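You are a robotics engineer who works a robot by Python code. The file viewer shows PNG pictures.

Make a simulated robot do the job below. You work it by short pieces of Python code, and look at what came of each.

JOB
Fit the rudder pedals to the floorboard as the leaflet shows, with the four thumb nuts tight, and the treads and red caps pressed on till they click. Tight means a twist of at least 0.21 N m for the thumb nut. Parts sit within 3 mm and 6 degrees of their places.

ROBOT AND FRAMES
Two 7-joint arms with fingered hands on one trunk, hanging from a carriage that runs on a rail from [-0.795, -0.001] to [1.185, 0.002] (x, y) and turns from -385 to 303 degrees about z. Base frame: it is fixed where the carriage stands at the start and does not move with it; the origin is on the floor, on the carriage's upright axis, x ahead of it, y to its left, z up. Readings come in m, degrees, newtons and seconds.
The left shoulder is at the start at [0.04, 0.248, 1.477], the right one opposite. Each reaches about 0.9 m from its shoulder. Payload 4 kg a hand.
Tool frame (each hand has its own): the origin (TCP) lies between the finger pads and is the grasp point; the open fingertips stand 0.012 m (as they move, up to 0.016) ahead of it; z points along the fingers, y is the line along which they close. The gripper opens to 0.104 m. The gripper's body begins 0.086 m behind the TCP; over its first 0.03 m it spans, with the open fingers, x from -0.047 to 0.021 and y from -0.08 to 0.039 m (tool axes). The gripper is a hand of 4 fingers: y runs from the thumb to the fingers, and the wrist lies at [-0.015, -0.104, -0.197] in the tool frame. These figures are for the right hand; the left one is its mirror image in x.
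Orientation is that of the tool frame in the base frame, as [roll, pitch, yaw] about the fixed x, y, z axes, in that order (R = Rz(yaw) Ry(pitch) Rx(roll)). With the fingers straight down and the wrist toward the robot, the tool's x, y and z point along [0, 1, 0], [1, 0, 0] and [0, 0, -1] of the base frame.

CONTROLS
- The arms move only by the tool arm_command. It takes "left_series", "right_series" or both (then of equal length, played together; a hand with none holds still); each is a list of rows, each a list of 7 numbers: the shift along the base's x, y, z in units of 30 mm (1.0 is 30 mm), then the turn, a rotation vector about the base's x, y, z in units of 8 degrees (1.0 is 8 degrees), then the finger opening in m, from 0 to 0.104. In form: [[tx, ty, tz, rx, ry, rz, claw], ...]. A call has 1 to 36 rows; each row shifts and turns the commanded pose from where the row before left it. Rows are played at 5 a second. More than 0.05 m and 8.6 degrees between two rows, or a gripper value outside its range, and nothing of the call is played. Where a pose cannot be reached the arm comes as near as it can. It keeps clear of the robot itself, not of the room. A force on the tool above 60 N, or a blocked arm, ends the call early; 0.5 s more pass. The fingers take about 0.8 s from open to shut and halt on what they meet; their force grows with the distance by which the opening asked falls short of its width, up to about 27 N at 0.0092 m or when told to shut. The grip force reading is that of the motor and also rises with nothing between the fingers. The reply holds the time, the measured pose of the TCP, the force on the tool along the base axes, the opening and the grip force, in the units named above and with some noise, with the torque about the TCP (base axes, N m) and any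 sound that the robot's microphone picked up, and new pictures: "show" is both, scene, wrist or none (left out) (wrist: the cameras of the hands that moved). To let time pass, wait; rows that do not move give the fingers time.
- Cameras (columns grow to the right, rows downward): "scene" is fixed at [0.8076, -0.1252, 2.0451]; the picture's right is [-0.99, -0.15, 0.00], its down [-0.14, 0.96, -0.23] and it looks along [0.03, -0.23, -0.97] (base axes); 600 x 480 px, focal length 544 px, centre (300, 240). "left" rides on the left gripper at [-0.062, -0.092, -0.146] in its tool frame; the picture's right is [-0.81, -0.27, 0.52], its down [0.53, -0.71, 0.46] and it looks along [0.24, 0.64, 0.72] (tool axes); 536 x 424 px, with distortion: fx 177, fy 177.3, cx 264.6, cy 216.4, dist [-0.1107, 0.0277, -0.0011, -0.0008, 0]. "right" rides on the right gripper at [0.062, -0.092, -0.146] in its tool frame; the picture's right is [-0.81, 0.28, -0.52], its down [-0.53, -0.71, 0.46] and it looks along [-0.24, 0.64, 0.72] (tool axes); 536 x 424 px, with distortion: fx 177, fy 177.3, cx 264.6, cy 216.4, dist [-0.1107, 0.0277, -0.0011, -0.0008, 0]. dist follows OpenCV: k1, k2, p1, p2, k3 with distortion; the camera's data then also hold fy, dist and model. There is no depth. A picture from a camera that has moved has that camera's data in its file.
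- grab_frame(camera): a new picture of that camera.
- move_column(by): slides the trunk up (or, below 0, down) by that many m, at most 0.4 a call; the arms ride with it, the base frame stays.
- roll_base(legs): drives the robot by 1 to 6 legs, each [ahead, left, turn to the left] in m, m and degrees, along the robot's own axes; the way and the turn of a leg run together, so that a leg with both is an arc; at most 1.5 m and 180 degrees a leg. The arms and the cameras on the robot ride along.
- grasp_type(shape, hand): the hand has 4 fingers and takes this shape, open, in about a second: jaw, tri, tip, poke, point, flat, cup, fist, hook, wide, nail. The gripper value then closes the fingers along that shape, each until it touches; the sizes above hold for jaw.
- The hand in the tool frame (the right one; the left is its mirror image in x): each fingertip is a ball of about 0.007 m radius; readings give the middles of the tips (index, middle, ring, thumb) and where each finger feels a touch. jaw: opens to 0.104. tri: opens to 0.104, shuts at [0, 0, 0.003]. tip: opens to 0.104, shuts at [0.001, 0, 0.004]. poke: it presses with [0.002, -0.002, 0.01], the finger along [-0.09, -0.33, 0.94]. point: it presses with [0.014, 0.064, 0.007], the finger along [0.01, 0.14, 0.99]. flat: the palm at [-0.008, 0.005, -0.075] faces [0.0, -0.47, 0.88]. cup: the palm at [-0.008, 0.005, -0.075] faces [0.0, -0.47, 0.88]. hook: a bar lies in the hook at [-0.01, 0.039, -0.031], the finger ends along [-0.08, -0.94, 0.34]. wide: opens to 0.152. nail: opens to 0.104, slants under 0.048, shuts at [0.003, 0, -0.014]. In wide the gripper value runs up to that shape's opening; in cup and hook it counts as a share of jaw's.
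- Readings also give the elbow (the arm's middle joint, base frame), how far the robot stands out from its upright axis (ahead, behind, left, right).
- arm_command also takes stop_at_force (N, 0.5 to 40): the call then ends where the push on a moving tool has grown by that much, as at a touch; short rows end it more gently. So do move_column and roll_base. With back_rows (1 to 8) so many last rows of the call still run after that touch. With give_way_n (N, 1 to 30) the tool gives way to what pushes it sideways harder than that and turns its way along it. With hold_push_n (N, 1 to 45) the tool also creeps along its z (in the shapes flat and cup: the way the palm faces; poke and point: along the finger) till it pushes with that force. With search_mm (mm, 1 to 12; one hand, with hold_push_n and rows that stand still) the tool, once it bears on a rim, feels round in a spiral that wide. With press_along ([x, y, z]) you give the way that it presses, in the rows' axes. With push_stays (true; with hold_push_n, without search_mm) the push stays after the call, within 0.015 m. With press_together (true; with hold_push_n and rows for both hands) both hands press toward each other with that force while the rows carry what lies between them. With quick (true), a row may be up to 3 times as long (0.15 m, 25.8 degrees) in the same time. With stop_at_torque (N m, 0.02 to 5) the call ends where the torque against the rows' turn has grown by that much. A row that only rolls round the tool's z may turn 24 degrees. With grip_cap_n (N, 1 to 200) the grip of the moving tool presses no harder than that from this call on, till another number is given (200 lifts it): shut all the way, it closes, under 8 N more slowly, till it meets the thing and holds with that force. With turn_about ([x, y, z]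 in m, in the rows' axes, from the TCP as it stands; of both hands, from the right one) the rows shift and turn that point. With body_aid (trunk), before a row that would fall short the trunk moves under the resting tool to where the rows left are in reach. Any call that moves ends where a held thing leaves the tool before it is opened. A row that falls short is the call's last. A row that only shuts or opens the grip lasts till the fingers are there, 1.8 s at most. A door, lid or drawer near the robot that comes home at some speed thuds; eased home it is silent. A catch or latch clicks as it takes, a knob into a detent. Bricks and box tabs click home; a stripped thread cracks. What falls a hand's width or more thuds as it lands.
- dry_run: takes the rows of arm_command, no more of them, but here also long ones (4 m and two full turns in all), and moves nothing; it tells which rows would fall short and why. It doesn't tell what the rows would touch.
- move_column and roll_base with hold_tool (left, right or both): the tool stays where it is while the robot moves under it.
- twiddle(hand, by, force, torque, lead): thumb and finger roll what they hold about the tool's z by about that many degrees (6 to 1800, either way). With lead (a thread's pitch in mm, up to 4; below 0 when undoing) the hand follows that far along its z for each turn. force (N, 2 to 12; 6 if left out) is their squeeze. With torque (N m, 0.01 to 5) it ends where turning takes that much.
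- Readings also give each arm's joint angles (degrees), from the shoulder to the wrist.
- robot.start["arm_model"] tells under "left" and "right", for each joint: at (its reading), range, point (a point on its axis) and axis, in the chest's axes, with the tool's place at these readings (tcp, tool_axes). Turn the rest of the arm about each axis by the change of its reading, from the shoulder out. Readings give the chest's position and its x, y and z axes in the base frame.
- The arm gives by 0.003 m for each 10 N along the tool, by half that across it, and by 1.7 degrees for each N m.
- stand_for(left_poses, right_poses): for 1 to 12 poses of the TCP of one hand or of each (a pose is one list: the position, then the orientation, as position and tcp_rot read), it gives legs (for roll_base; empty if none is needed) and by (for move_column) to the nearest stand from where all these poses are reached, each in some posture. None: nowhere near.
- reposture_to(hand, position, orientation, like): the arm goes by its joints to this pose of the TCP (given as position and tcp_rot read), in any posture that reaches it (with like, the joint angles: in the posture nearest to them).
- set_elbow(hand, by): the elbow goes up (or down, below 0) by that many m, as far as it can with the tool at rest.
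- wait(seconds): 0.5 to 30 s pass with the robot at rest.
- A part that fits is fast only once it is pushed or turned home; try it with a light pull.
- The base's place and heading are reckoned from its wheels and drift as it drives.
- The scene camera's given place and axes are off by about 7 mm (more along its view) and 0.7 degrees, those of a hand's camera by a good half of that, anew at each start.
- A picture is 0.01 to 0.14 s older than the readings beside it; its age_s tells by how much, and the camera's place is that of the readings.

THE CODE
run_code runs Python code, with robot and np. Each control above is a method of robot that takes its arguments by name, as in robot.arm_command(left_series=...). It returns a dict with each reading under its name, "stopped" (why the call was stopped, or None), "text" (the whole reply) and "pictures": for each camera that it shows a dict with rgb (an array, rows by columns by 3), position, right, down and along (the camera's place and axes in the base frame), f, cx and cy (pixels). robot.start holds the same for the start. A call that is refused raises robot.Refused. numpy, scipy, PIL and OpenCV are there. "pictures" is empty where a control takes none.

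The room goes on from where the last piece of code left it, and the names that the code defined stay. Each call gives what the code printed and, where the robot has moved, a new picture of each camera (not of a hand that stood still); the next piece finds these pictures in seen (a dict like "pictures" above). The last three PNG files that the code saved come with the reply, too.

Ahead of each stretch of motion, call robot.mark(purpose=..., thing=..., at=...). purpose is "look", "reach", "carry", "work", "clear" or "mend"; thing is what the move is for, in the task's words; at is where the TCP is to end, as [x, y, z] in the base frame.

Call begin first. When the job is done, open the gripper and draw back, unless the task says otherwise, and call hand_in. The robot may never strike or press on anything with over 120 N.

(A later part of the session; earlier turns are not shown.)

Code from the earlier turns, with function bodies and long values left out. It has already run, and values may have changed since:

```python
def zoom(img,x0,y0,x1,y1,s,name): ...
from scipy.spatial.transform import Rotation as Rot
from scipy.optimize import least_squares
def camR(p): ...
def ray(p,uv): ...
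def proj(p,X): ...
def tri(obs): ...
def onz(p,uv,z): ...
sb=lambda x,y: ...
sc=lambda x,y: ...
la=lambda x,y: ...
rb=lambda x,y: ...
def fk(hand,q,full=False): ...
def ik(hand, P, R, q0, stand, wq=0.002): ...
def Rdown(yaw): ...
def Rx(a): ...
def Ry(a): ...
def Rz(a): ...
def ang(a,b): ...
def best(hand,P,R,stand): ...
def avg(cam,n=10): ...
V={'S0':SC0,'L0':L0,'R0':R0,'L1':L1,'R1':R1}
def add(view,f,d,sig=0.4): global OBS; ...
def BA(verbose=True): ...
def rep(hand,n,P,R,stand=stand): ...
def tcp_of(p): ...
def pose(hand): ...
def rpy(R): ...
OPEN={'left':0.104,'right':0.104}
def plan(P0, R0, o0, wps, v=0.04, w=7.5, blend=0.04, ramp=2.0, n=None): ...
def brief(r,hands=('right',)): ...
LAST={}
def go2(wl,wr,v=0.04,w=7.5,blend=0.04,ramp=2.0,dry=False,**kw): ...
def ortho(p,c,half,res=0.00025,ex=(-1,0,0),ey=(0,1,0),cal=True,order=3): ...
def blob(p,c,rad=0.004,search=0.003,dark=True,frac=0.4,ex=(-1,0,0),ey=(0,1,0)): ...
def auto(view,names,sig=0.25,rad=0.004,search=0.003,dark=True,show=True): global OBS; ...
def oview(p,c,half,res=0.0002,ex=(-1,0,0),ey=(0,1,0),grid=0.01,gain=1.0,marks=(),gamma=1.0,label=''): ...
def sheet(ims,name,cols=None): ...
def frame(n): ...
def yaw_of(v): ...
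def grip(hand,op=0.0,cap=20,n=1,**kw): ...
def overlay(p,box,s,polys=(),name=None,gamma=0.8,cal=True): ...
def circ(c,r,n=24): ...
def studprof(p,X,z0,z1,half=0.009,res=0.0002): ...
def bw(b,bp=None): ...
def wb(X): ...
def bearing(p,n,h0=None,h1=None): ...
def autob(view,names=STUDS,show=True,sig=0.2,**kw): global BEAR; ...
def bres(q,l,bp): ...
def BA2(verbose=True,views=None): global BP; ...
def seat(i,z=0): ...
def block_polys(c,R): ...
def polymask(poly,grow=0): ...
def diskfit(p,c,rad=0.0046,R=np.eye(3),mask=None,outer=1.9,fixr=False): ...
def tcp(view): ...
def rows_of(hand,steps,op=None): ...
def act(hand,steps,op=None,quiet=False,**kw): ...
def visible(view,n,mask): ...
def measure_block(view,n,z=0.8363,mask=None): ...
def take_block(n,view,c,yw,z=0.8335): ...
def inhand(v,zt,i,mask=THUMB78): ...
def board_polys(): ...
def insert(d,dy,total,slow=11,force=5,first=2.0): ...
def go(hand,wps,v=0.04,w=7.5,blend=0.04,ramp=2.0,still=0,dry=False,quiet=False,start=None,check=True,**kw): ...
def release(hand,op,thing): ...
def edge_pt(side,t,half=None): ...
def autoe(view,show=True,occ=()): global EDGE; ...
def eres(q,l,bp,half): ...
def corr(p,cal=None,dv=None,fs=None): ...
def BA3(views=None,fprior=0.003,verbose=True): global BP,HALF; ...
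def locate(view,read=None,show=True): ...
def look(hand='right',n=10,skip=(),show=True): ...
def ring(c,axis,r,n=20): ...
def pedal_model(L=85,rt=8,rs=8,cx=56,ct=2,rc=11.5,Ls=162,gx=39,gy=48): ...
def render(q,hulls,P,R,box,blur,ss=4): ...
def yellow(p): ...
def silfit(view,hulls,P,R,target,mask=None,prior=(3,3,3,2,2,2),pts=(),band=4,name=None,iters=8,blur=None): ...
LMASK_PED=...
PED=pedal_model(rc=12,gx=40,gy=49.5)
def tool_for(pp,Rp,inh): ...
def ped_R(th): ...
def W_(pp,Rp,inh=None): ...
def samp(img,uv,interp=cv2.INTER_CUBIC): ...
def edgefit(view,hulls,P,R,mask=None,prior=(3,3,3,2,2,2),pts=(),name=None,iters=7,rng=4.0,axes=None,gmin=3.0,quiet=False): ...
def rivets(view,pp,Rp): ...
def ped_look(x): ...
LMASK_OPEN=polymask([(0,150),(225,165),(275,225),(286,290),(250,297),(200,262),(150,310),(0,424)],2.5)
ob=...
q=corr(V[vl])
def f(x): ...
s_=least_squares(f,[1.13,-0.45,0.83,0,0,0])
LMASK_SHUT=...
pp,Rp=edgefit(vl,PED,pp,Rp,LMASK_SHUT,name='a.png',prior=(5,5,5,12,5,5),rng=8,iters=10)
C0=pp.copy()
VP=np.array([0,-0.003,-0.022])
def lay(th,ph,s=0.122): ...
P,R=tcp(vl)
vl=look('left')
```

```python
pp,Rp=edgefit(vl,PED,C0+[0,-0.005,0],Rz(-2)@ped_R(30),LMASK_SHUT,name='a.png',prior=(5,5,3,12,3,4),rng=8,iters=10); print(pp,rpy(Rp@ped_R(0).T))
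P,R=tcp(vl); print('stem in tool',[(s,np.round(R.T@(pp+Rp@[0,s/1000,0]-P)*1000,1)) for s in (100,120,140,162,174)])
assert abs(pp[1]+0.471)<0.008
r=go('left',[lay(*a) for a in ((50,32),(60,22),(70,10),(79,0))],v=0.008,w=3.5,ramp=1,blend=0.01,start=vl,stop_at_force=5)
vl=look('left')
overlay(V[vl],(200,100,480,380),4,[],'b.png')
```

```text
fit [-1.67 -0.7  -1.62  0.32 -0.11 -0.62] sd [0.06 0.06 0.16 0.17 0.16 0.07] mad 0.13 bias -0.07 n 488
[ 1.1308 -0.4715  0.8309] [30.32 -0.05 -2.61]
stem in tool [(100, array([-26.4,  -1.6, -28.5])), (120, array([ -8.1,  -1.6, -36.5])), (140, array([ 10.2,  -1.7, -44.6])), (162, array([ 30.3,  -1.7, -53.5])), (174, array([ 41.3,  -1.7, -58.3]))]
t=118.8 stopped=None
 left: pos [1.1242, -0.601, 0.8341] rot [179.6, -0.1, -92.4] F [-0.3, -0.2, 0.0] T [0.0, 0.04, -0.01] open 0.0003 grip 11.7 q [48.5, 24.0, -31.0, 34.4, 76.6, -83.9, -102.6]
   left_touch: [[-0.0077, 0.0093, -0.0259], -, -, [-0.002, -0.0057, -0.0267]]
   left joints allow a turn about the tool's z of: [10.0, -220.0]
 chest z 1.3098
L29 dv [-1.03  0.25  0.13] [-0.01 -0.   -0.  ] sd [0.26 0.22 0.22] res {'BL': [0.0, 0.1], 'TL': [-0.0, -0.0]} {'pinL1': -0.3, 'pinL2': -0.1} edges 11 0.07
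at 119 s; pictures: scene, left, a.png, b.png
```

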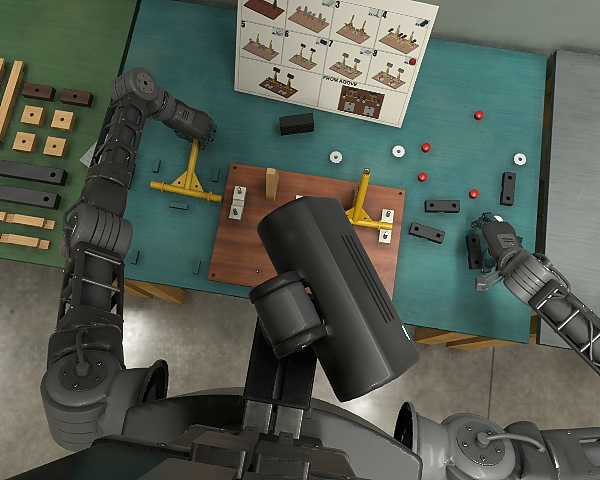

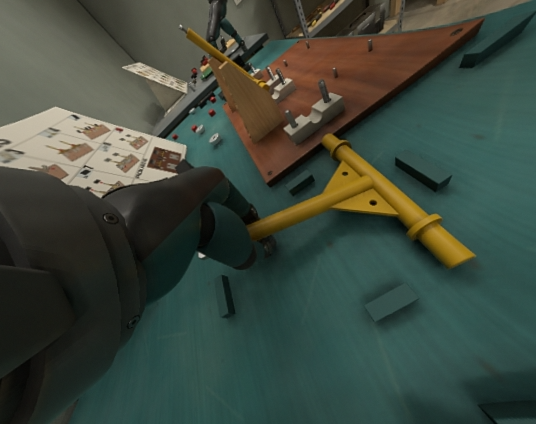

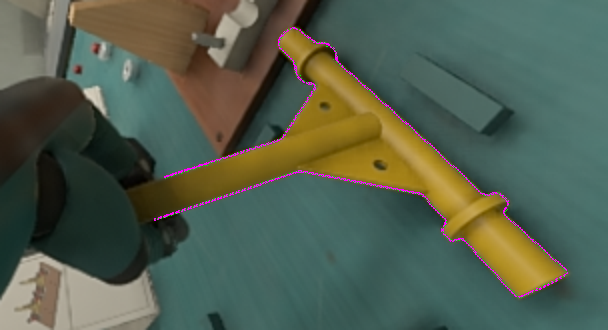

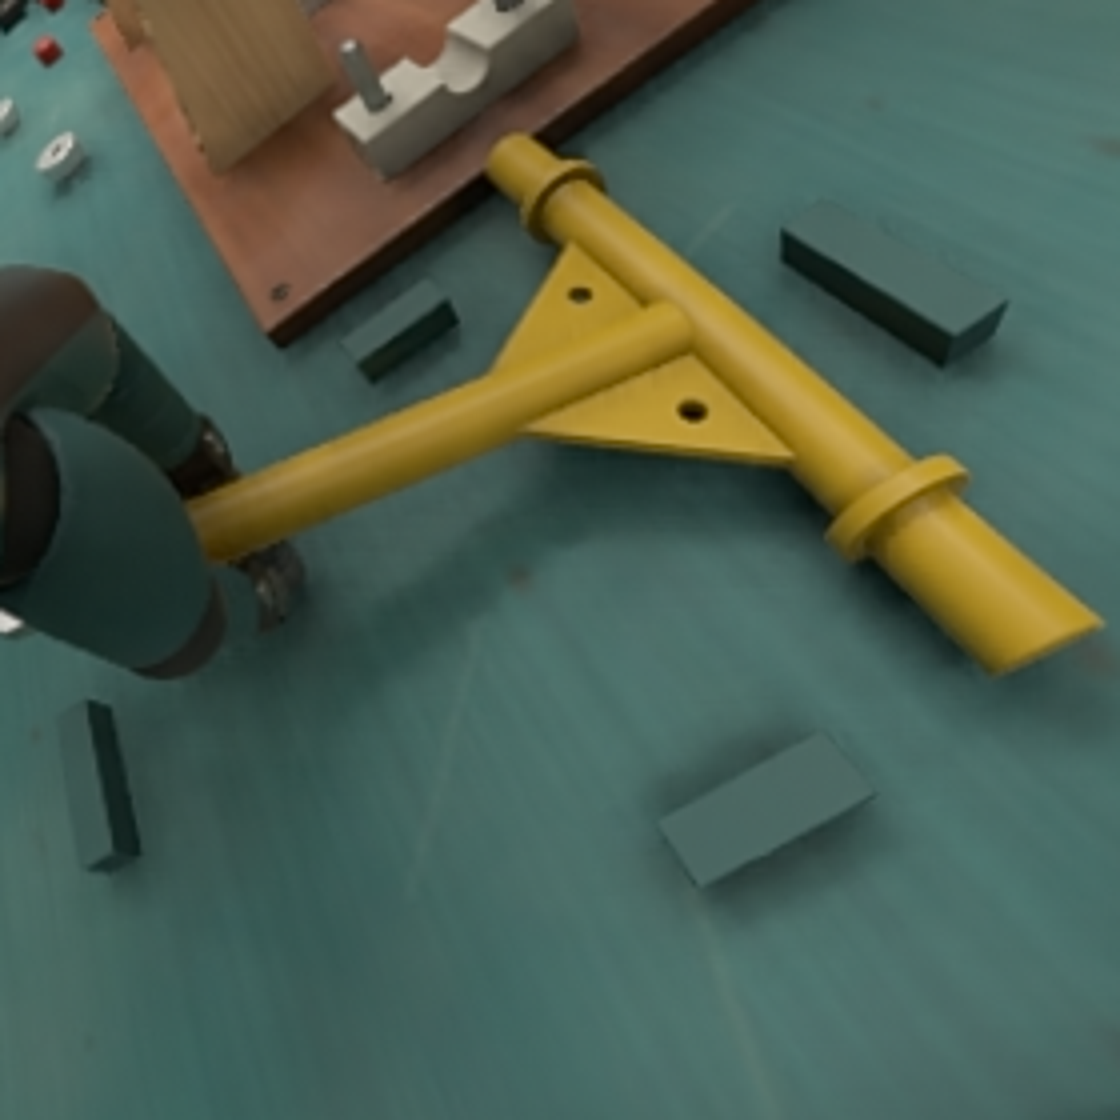

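```python
rows=[[0,0,0,0,0,0,o] for o in (0.005,0.009,0.013,0.017,0.021,0.036)]
r=robot.arm_command(left_series=rows); OPEN['left']=0.036; LAST['r']=r; brief(r,('left',))
vl=look('left')
pp,Rp=edgefit(vl,PED,np.array([1.130,-0.483,0.832]),Rz(-2.6)@ped_R(91),LMASK_OPEN,name='a.png',prior=(5,5,2,3,2,4),rng=8,iters=10); print(pp,rpy(Rp@ped_R(90).T))
P,R=tcp(vl); print(P,'stem in tool',[(s,np.round(R.T@(pp+Rp@[0,s/1000,0]-P)*1000,1)) for s in (66,100,120,140,162,174)])
```

```text
t=121.9 stopped=None
 left: pos [1.1245, -0.6008, 0.8344] rot [179.7, -0.1, -92.4] F [-0.1, 0.2, 1.0] T [0.0, 0.01, 0.03] open 0.0337 grip 0.0 q [48.4, 24.1, -31.0, 34.7, 76.5, -83.9, -102.4]
   left_mean force: [0.15, -0.13, -0.38]
   right_mean force: [0.03, -0.14, -0.14]
   left joints allow a turn about the tool's z of: [10.0, -220.0]
 chest z 1.3098
L30 dv [-0.94  0.33  0.06] [-0.01 -0.01  0.  ] sd [0.26 0.22 0.22] res {'BL': [-0.0, 0.0], 'TL': [-0.0, 0.1]} {'pinL1': -0.2, 'pinL2': -0.1} edges 11 0.08
fit [-0.39  1.66 -1.91  0.53  0.34  0.16] sd [0.07 0.08 0.15 0.15 0.15 0.07] mad 0.14 bias -0.02 n 477
[ 1.1296 -0.4813  0.8301] [ 1.51  0.36 -2.44]
[ 1.1258 -0.6012  0.834 ] stem in tool [(66, array([-54. ,   1.1,   5.5])), (100, array([-20. ,   1.1,   6.5])), (120, array([-0. ,  1.1,  7. ])), (140, array([20. ,  1.1,  7.6])), (162, array([42. ,  1.1,  8.3])), (174, array([54. ,  1.1,  8.6]))]
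at 122 s; pictures: scene, left, a.png
```

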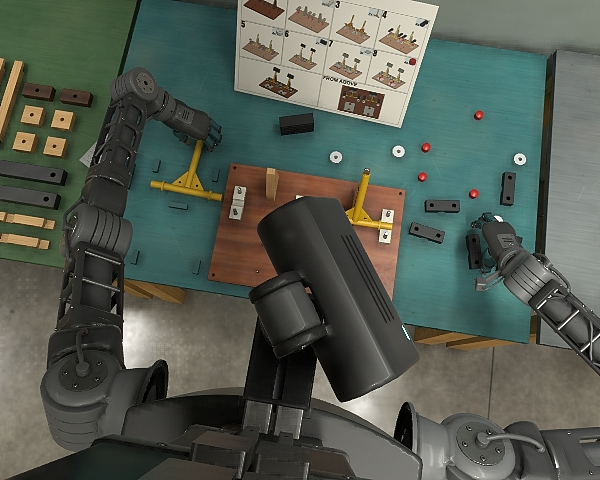

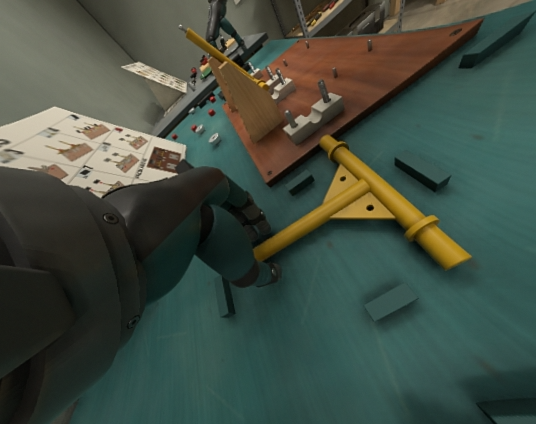

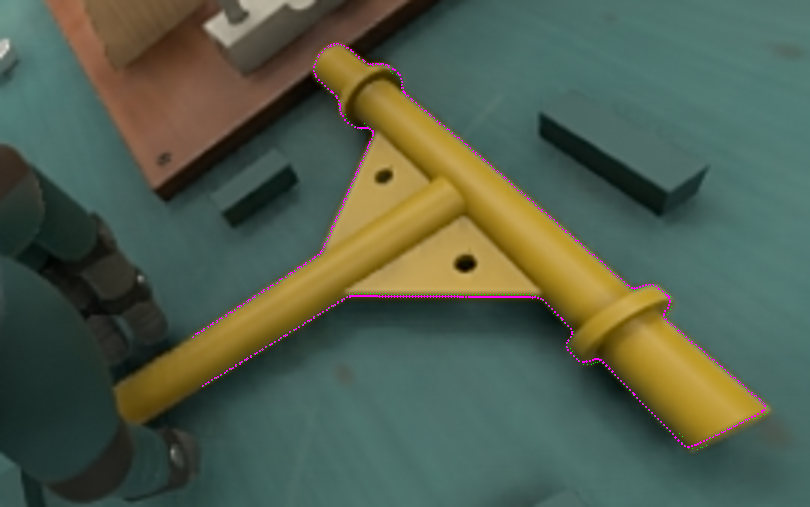

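```python
g=pp+Rp@[0,0.066,0]; tg=[g[0]-0.0015,g[1],0.8328]; print(g)
robot.mark(purpose='mend',thing='second yellow pedal arm: grip again',at=[float(a) for a in tg])
r=go('left',[([tg[0]-0.001,tg[1]-0.02,0.8355],Rdown(-94),None),(tg,Rdown(-95),None)],v=0.012,w=2,ramp=1,blend=0.01,start=vl)
print(pose('left')[0])
r=grip('left',0.0,17)
vl=look('left')
pp,Rp=edgefit(vl,PED,pp,Rp,LMASK_PED,name='a.png'); P,R=tcp(vl); print(pp,rpy(Rp@ped_R(90).T),P)
print('stem in tool',[(s,np.round(R.T@(pp+Rp@[0,s/1000,0]-P)*1000,1)) for s in (0,66,100)])
INH=(R.T@(pp-P),R.T@Rp)
```

```text
[ 1.1269 -0.5473  0.8284]
t=123.6 stopped=None
 left: pos [1.1269, -0.547, 0.8331] rot [-179.9, 0.1, -94.9] F [-0.7, 0.1, 0.0] T [-0.02, 0.03, -0.01] open 0.0336 grip 0.0 q [34.9, 32.2, -28.5, 58.3, 78.5, -85.3, -94.6]
   left joints allow a turn about the tool's z of: [80.0, -280.0]
 chest z 1.3098
[ 1.127  -0.5471  0.8337]
t=124.9 stopped=None
 left: pos [1.1264, -0.5473, 0.8332] rot [180.0, 0.1, -94.9] F [-0.2, -0.2, 0.7] T [0.01, -0.02, -0.07] open 0.0123 grip 16.3 q [35.0, 32.1, -28.6, 58.2, 78.5, -85.4, -94.7]
   left_mean force: [-0.02, 0.2, 0.37]
   left_touch: [[-0.0058, 0.0046, 0.0032], [0.0108, 0.004, 0.0034], [0.0278, 0.0022, 0.0022], [-0.0006, -0.0103, 0.0025]]
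   right_mean force: [0.04, 0.18, 0.12]
   left joints allow a turn about the tool's z of: [80.0, -280.0]
 chest z 1.3098
[[-0.0064, 0.0104, 0.0035], [0.0111, 0.0099, 0.0038], [0.0277, 0.0078, 0.0012], [0.0, -0.0165, 0.0032]]
L31 dv [-0.67  0.18 -0.78] [ 0. -0. -0.] sd [0.43 0.31 0.3 ] res {'BL': [-0.2, -0.0]} {'pinL1': -0.1, 'pinL2': 0.1} edges 4 0.22
fit [ 0.94 -0.29 -0.18 -0.11  0.18  0.43] sd [0.08 0.04 0.17 0.09 0.16 0.04] mad 0.15 bias -0.06 n 405
[ 1.1305 -0.4816  0.8299] [ 1.39  0.53 -2.02] [ 1.1258 -0.5472  0.8331]
stem in tool [(0, array([-65.8,   0.7,   3.2])), (66, array([ 0.1, -2.6,  4.8])), (100, array([34.1, -4.2,  5.5]))]
at 125 s; pictures: scene, left, a.png
```

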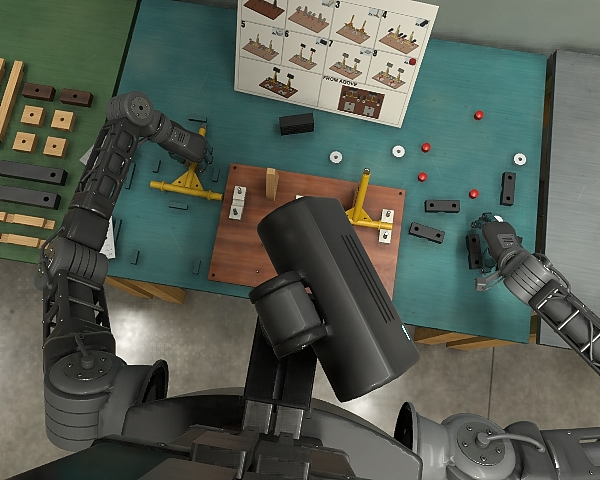

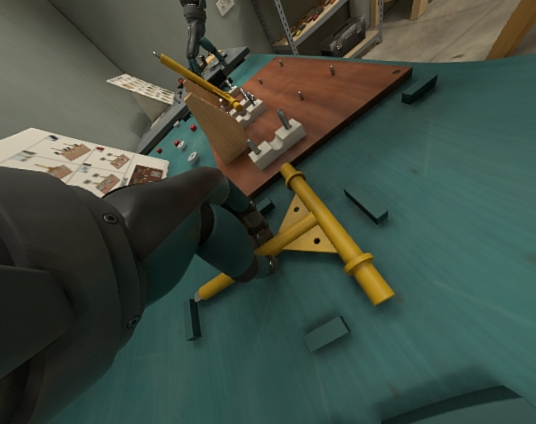

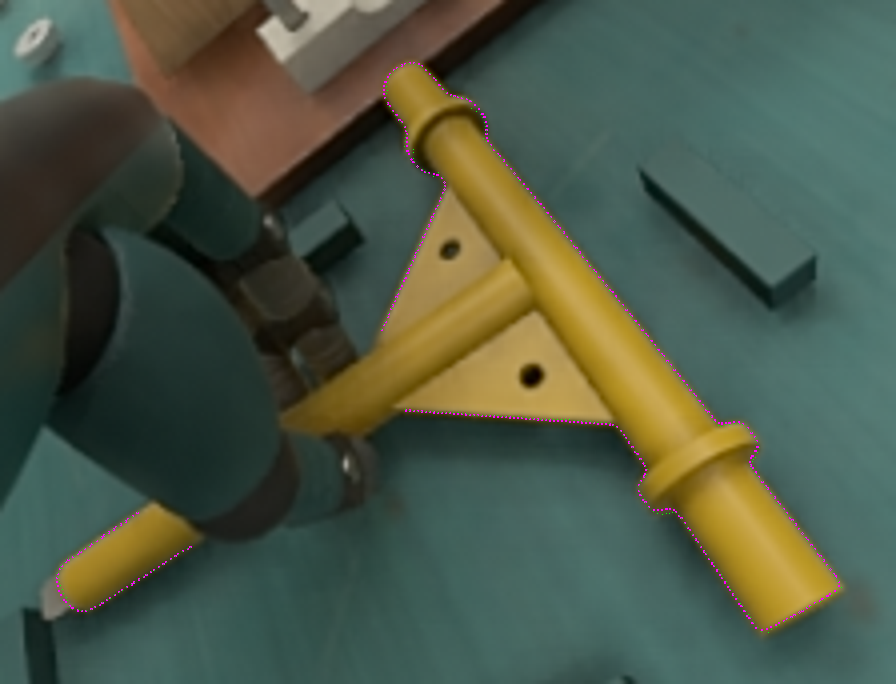

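```python
robot.mark(purpose='mend',thing='second yellow pedal arm: raise it upright',at=[1.13,-0.49,0.91])
th0=91.4; wps=[]
for th in (81,71,61,51,41,31):
    wps.append(W_(pp+[0,0.0105*np.radians(th0-th),0.0003],Rz(-2.0)@Rx(th-th0)@Rz(2.0)@Rp))
wps.append(W_(pp+[0,0.014,0.012],Rz(-1)@ped_R(22)))
r=go('left',wps,v=0.015,w=6,ramp=1.5,blend=0.006,start=vl)
vl,pp2,Rp2,INH2=ped_look(100)
print(rpy(INH2[1]@INH[1].T))
```

```text
t=128.1 stopped=None
 left: pos [1.1268, -0.4874, 0.9046] rot [-171.6, -69.0, -99.2] F [-0.2, 0.1, -3.4] T [0.0, -0.03, 0.0] open 0.0093 grip 17.1 q [-22.7, 32.9, 5.1, 108.2, 97.1, -35.6, -151.3]
   left_touch: [[-0.0074, 0.0068, 0.0019], [0.0105, 0.0056, 0.0027], [0.0269, 0.0021, 0.0012], [0.0, -0.0098, 0.0038]]
   left joints allow a turn about the tool's z of: [220.0, -90.0]
 chest z 1.3097
L32 dv [-0.69  1.22 -0.22] [ 0.01 -0.01 -0.01] sd [0.57 0.36 0.4 ] res {} {'pinL1': -0.1, 'pinL2': -0.3} edges 3 0.35
fit [-2.14  2.04  1.34  1.03  2.11  0.53] sd [0.13 0.33 0.14 0.17 0.13 0.27] mad 0.64 bias -0.03 n 397
pivot [296.58 -38.96  11.96] rot [ 3.02  1.97 -0.51] in tool [-65.11   2.82   0.84]
[-0.29 -1.01 -2.16]
at 128 s; pictures: scene, left, a.png
```

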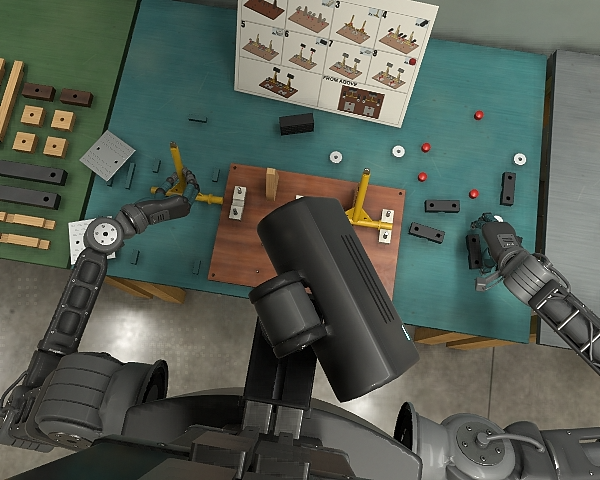

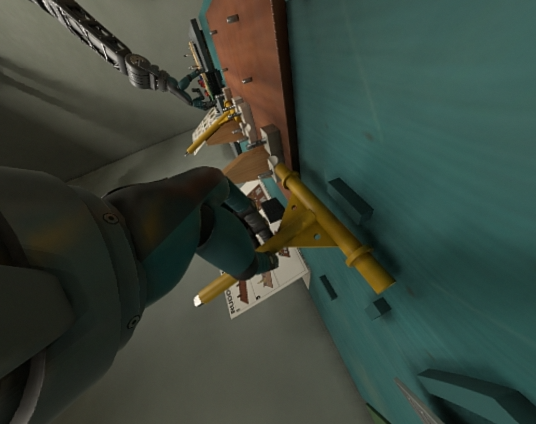

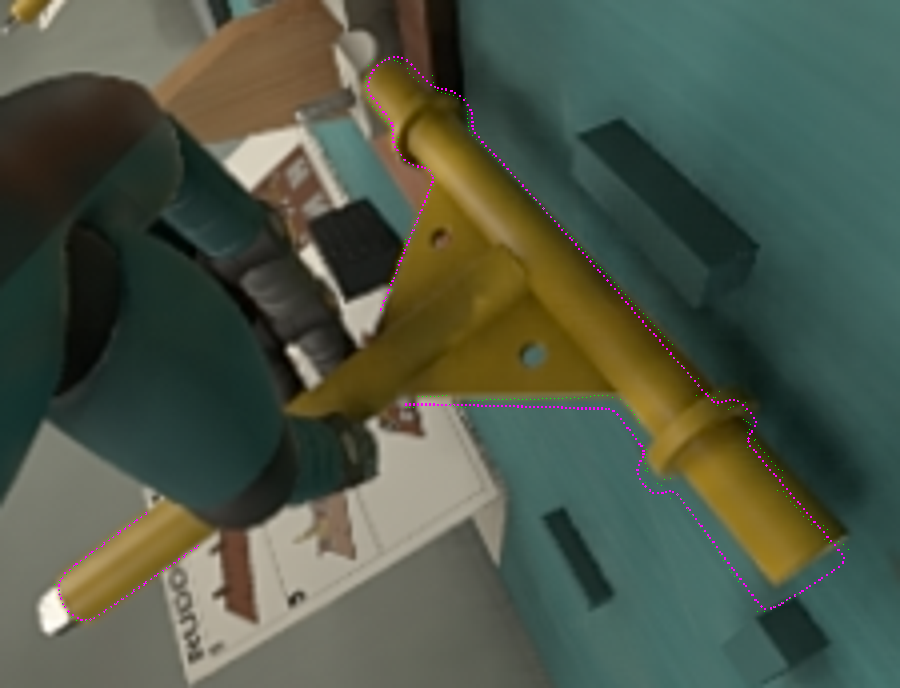

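```python
P,R=tcp(vl)
pp,Rp=P+R@INH[0],R@INH[1]
Rp=Rp@Ry(0); best_=None
pp,Rp=edgefit(vl,PED,pp2,Rot.from_rotvec(Rp2[:,1]*np.radians(-6)).as_matrix()@Rp2,LMASK_PED,name='a.png',prior=(5,5,5,6,6,8),rng=8,iters=12)
print('pivot',wb(pp).round(2),'rot',rpy(Rp@ped_R(20).T),'in tool',(R.T@(pp-P)*1000).round(2), 'rel',np.degrees(Rot.from_matrix((R@INH[1]).T@Rp).as_rotvec()))
print('stem in tool',[(s,np.round(R.T@(pp+Rp@[0,s/1000,0]-P)*1000,1)) for s in (0,66,100)],LAST['r']['left_fingertips'])
```

```text
fit [-3.99 -3.7  -2.61 -1.93 -0.13  5.22] sd [0.1  0.19 0.09 0.1  0.09 0.16] mad 0.24 bias -0.17 n 386
pivot [292.58 -42.65   9.35] rot [ 0.79  4.05 -0.97] in tool [-66.01   6.85   5.24] rel [ 1.2226 -1.4552  3.9504]
stem in tool [(0, array([-66. ,   6.9,   5.2])), (66, array([-0.5, -1. ,  5.5])), (100, array([33.3, -5. ,  5.6]))] [[-0.0069, 0.0113, 0.0039], [0.0117, 0.0097, 0.0028], [0.0287, 0.0071, 0.0], [-0.0014, -0.0154, 0.0031]]
at 128 s; pictures: a.png
```

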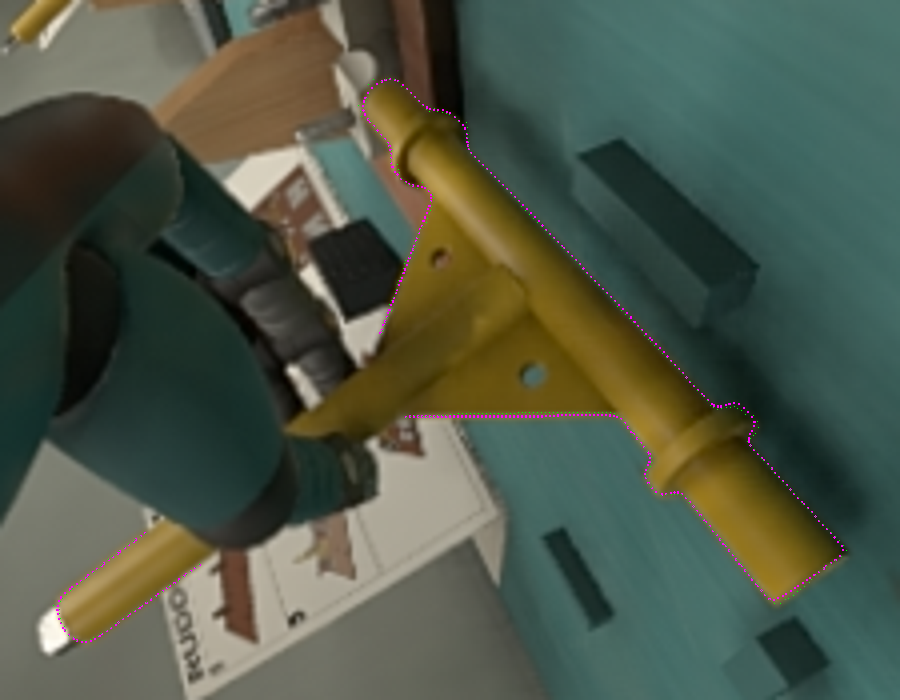

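```python
INH=(R.T@(pp-P),R.T@Rp)
robot.mark(purpose='carry',thing='second yellow pedal arm',at=[float(a) for a in W_(bw([100,-42.2,15.6]),ped_R(20))[0]])
wps=[W_([1.12,-0.462,0.90],ped_R(18)),W_(bw([125,-34,68]),ped_R(18)),W_(bw([100,-42.2,62]),ped_R(19))]
r=go('left',wps,v=0.02,w=4,blend=0.025,start=vl)
def ped_look(x):
    vl=look('left'); P,R=tcp(vl)
    pp,Rp=edgefit(vl,PED,P+R@INH[0],R@INH[1],LMASK_PED,name='a.png',prior=(4,4,4,4,4,4),rng=6,iters=10)
    print('pivot',wb(pp).round(2),'rot',rpy(Rp@ped_R(20).T),'in tool',(R.T@(pp-P)*1000).round(2))
    return vl,pp,Rp,(R.T@(pp-P),R.T@Rp)
vl,pp,Rp,INH=ped_look(100)
overlay(V[vl],(200,60,536,400),3.5,board_polys(),'b.png')
```

```text
t=131.6 stopped=None
 left: pos [0.9297, -0.4852, 0.9579] rot [-159.0, -69.8, -110.3] F [0.0, -0.7, -2.0] T [-0.01, -0.01, 0.01] open 0.0091 grip 16.9 q [-17.1, 13.3, -14.2, 123.2, 36.8, -36.8, -113.7]
   left_touch: [[-0.0043, 0.0064, 0.0035], [0.0098, 0.0054, 0.0036], [0.027, 0.0031, 0.001], [0.0015, -0.0099, 0.003]]
   left joints allow a turn about the tool's z of: [150.0, -190.0]
 chest z 1.3101
L33 dv [-1.18  0.17  0.58] [-0.   -0.02 -0.03] sd [0.18 0.3  0.25] res {'TL': [-0.2, -0.4]} {'pinR1': -0.2, 'pinL1': -0.3} edges 11 0.19
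fit [ 1.04  0.46  1.39  0.67 -0.3  -1.35] sd [0.08 0.18 0.09 0.11 0.08 0.16] mad 0.16 bias -0.04 n 391
pivot [100.41 -41.78  63.55] rot [-0.3  -0.32 -1.67] in tool [-64.97   5.65   4.39]
at 132 s; pictures: scene, left, a.png, b.png
```

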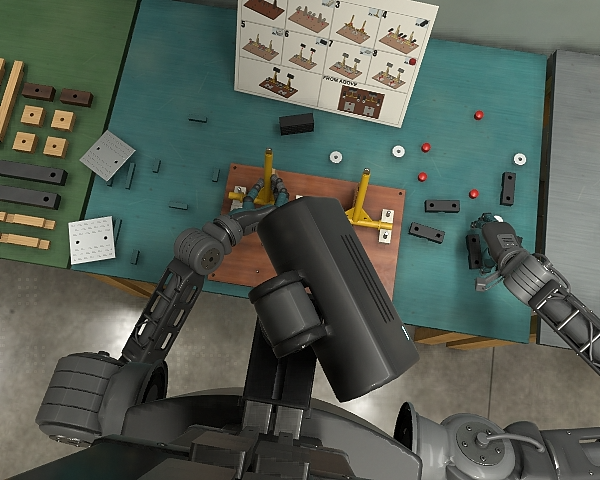

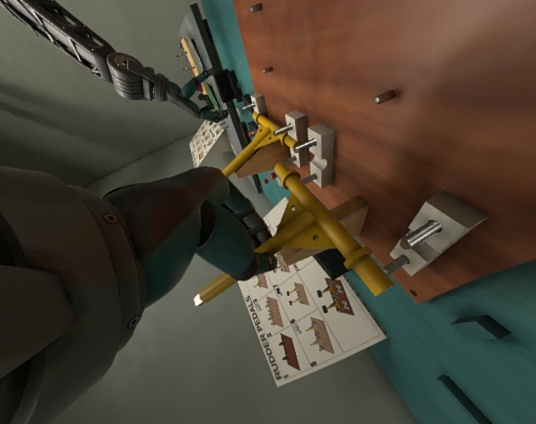

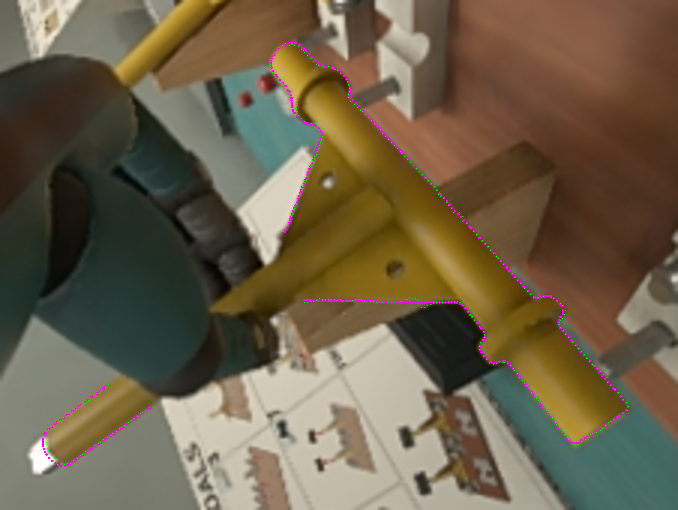

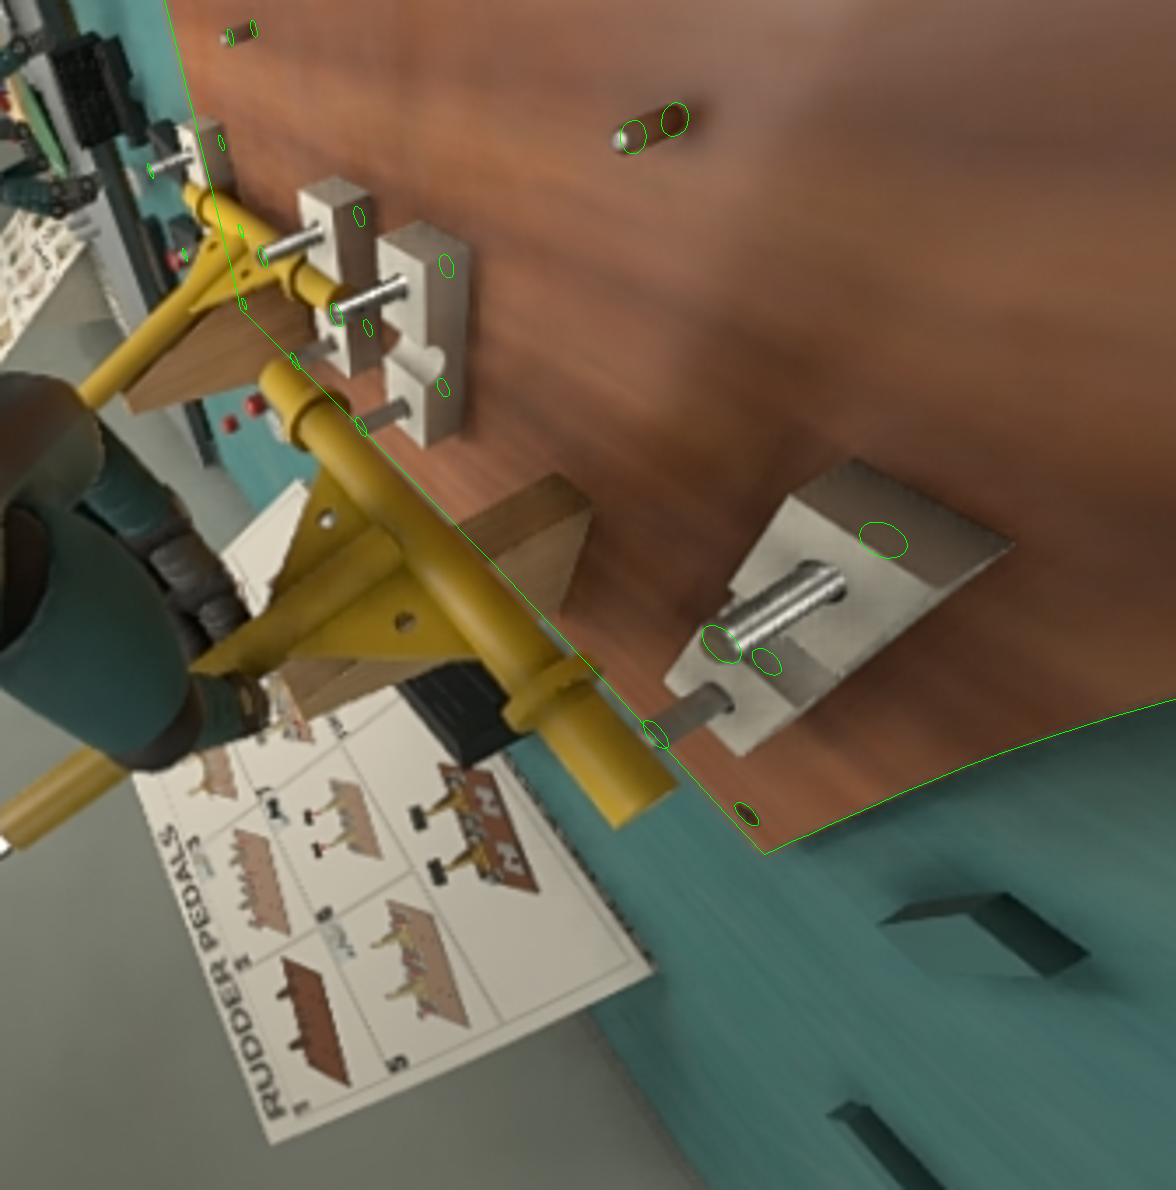

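```python
r=go('left',[W_(bw([100,-42.2,50]),ped_R(19.3)),W_(bw([100,-42.2,31]),ped_R(19.5))],v=0.008,w=2,ramp=1,blend=0.005,start=vl)
vl,pp,Rp,INH=ped_look(100)
overlay(V[vl],(200,60,536,400),3.5,board_polys(),'b.png')
```

```text
t=133.2 stopped=None
 left: pos [0.9303, -0.486, 0.9253] rot [-160.5, -70.2, -107.2] F [-0.4, 0.1, -2.7] T [-0.04, 0.02, 0.01] open 0.0091 grip 17.0 q [-17.7, 14.7, -16.4, 118.6, 36.5, -29.5, -113.3]
   left_touch: [[-0.0055, 0.0058, 0.0031], [0.0094, 0.0042, 0.0026], [0.0269, 0.0024, 0.0011], [0.0005, -0.0099, 0.0034]]
   left joints allow a turn about the tool's z of: [160.0, -190.0]
 chest z 1.3099
L34 dv [-1.41  1.01  0.05] [ 0.04  0.01 -0.03] sd [0.18 0.32 0.24] res {'TL': [-0.2, -0.3]} {'pinR1': -0.0, 'pinL1': -0.1} edges 14 0.41
fit [ 0.19  0.45  0.02  0.27 -0.19  0.18] sd [0.08 0.24 0.11 0.14 0.08 0.16] mad 0.24 bias -0.09 n 392
pivot [ 99.99 -40.93  30.97] rot [-0.23  0.02  0.32] in tool [-65.12   5.45   3.97]
at 133 s; pictures: scene, left, a.png, b.png
```

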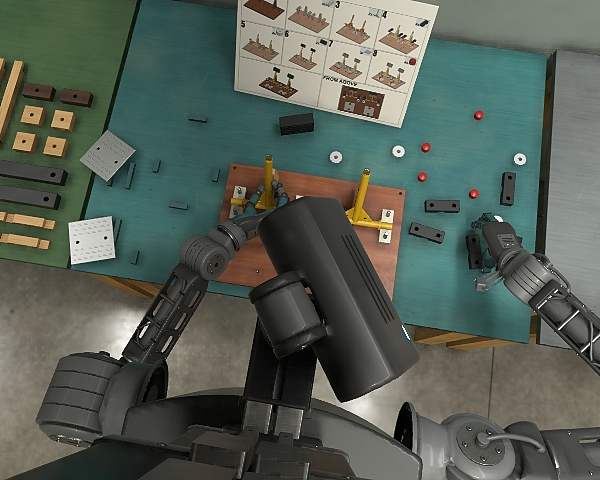

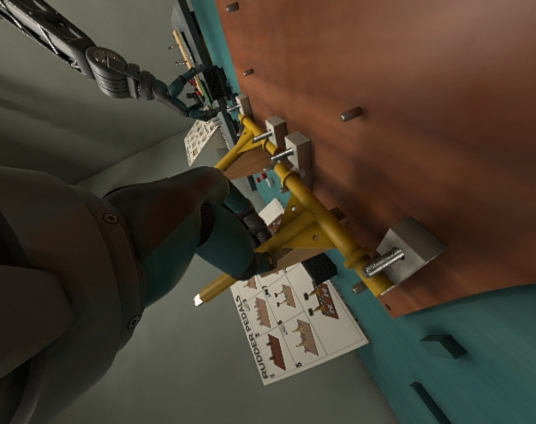

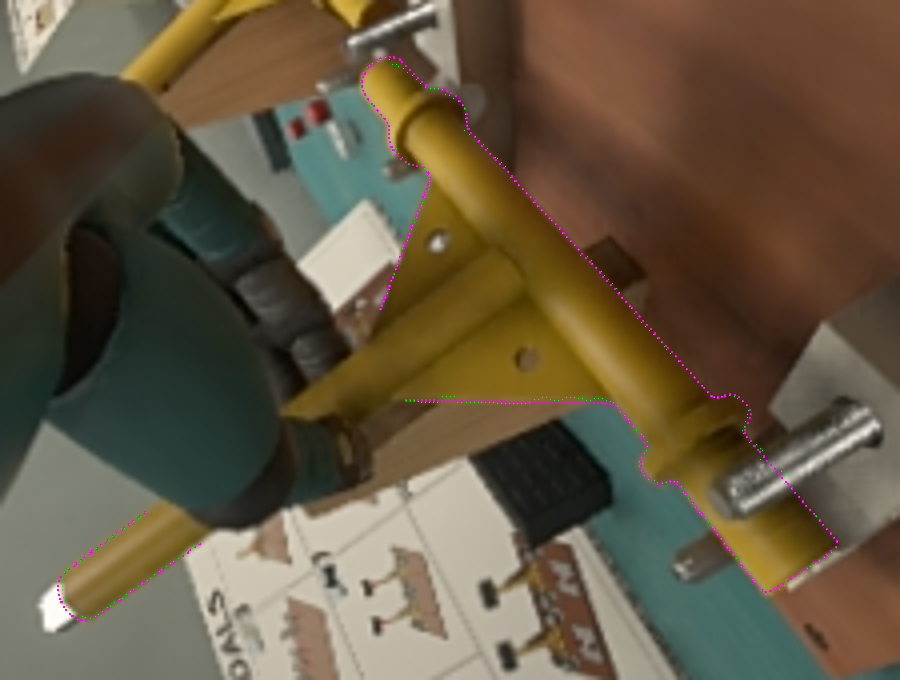

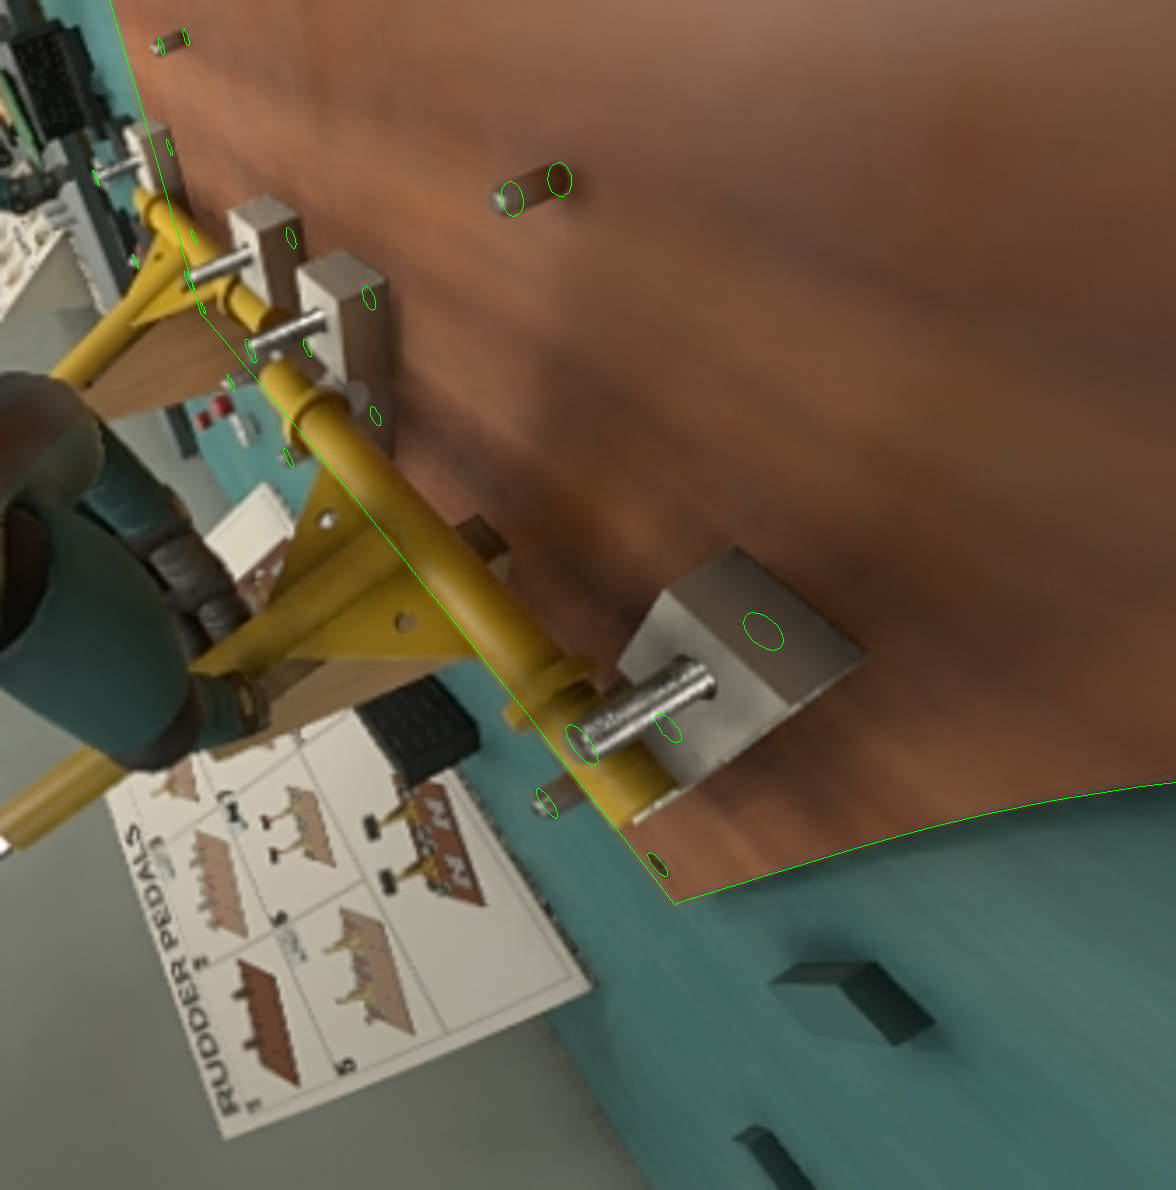

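```python
r=go('left',[W_(bw([100,-41.7,28]),ped_R(19.8)),W_(bw([100,-41.7,12.5]),ped_R(20.0))],v=0.0018,w=1,ramp=0.5,blend=0.001,start=vl,stop_at_force=5)
vl,pp,Rp,INH2=ped_look(100)
overlay(V[vl],(200,100,536,400),4,[],'b.png')
```

```text
t=135.6 stopped=stopped in row 10 (left hand): the force on the tool changed by as much as was asked; the commanded pose now lies on the row's line, as far along as the tool got
 left: pos [0.9296, -0.4869, 0.9142] rot [-160.5, -70.2, -107.1] F [-1.2, -1.4, -0.1] T [0.0, 0.0, 0.04] open 0.0089 grip 17.3 q [-17.3, 15.4, -17.2, 116.8, 37.2, -27.6, -113.7]
   left_touch: [[-0.0074, 0.0058, 0.0028], [0.0103, 0.0051, 0.0046], [0.0275, 0.0028, 0.0027], [0.0011, -0.0107, 0.0036]]
   left joints allow a turn about the tool's z of: [170.0, -190.0]
   stopped in row 10 (left hand): the force on the tool changed by as much as was asked; the commanded pose now lies on the row's line, as far along as the tool got
 chest z 1.3099
L35 dv [-1.17  1.6  -0.69] [ 0.02 -0.01 -0.03] sd [0.18 0.32 0.21] res {'TL': [-0.3, -0.3]} {'pinR1': -0.3, 'pinL1': -0.3} edges 16 0.26
fit [ 1.7   0.57 -0.26  1.26 -1.16 -1.63] sd [0.08 0.19 0.09 0.11 0.08 0.2 ] mad 0.23 bias 0.02 n 397
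pivot [101.11 -42.18  19.97] rot [ 0.94 -0.97 -1.25] in tool [-65.71   3.78   3.61]
at 136 s; pictures: scene, left, a.png, b.png
```

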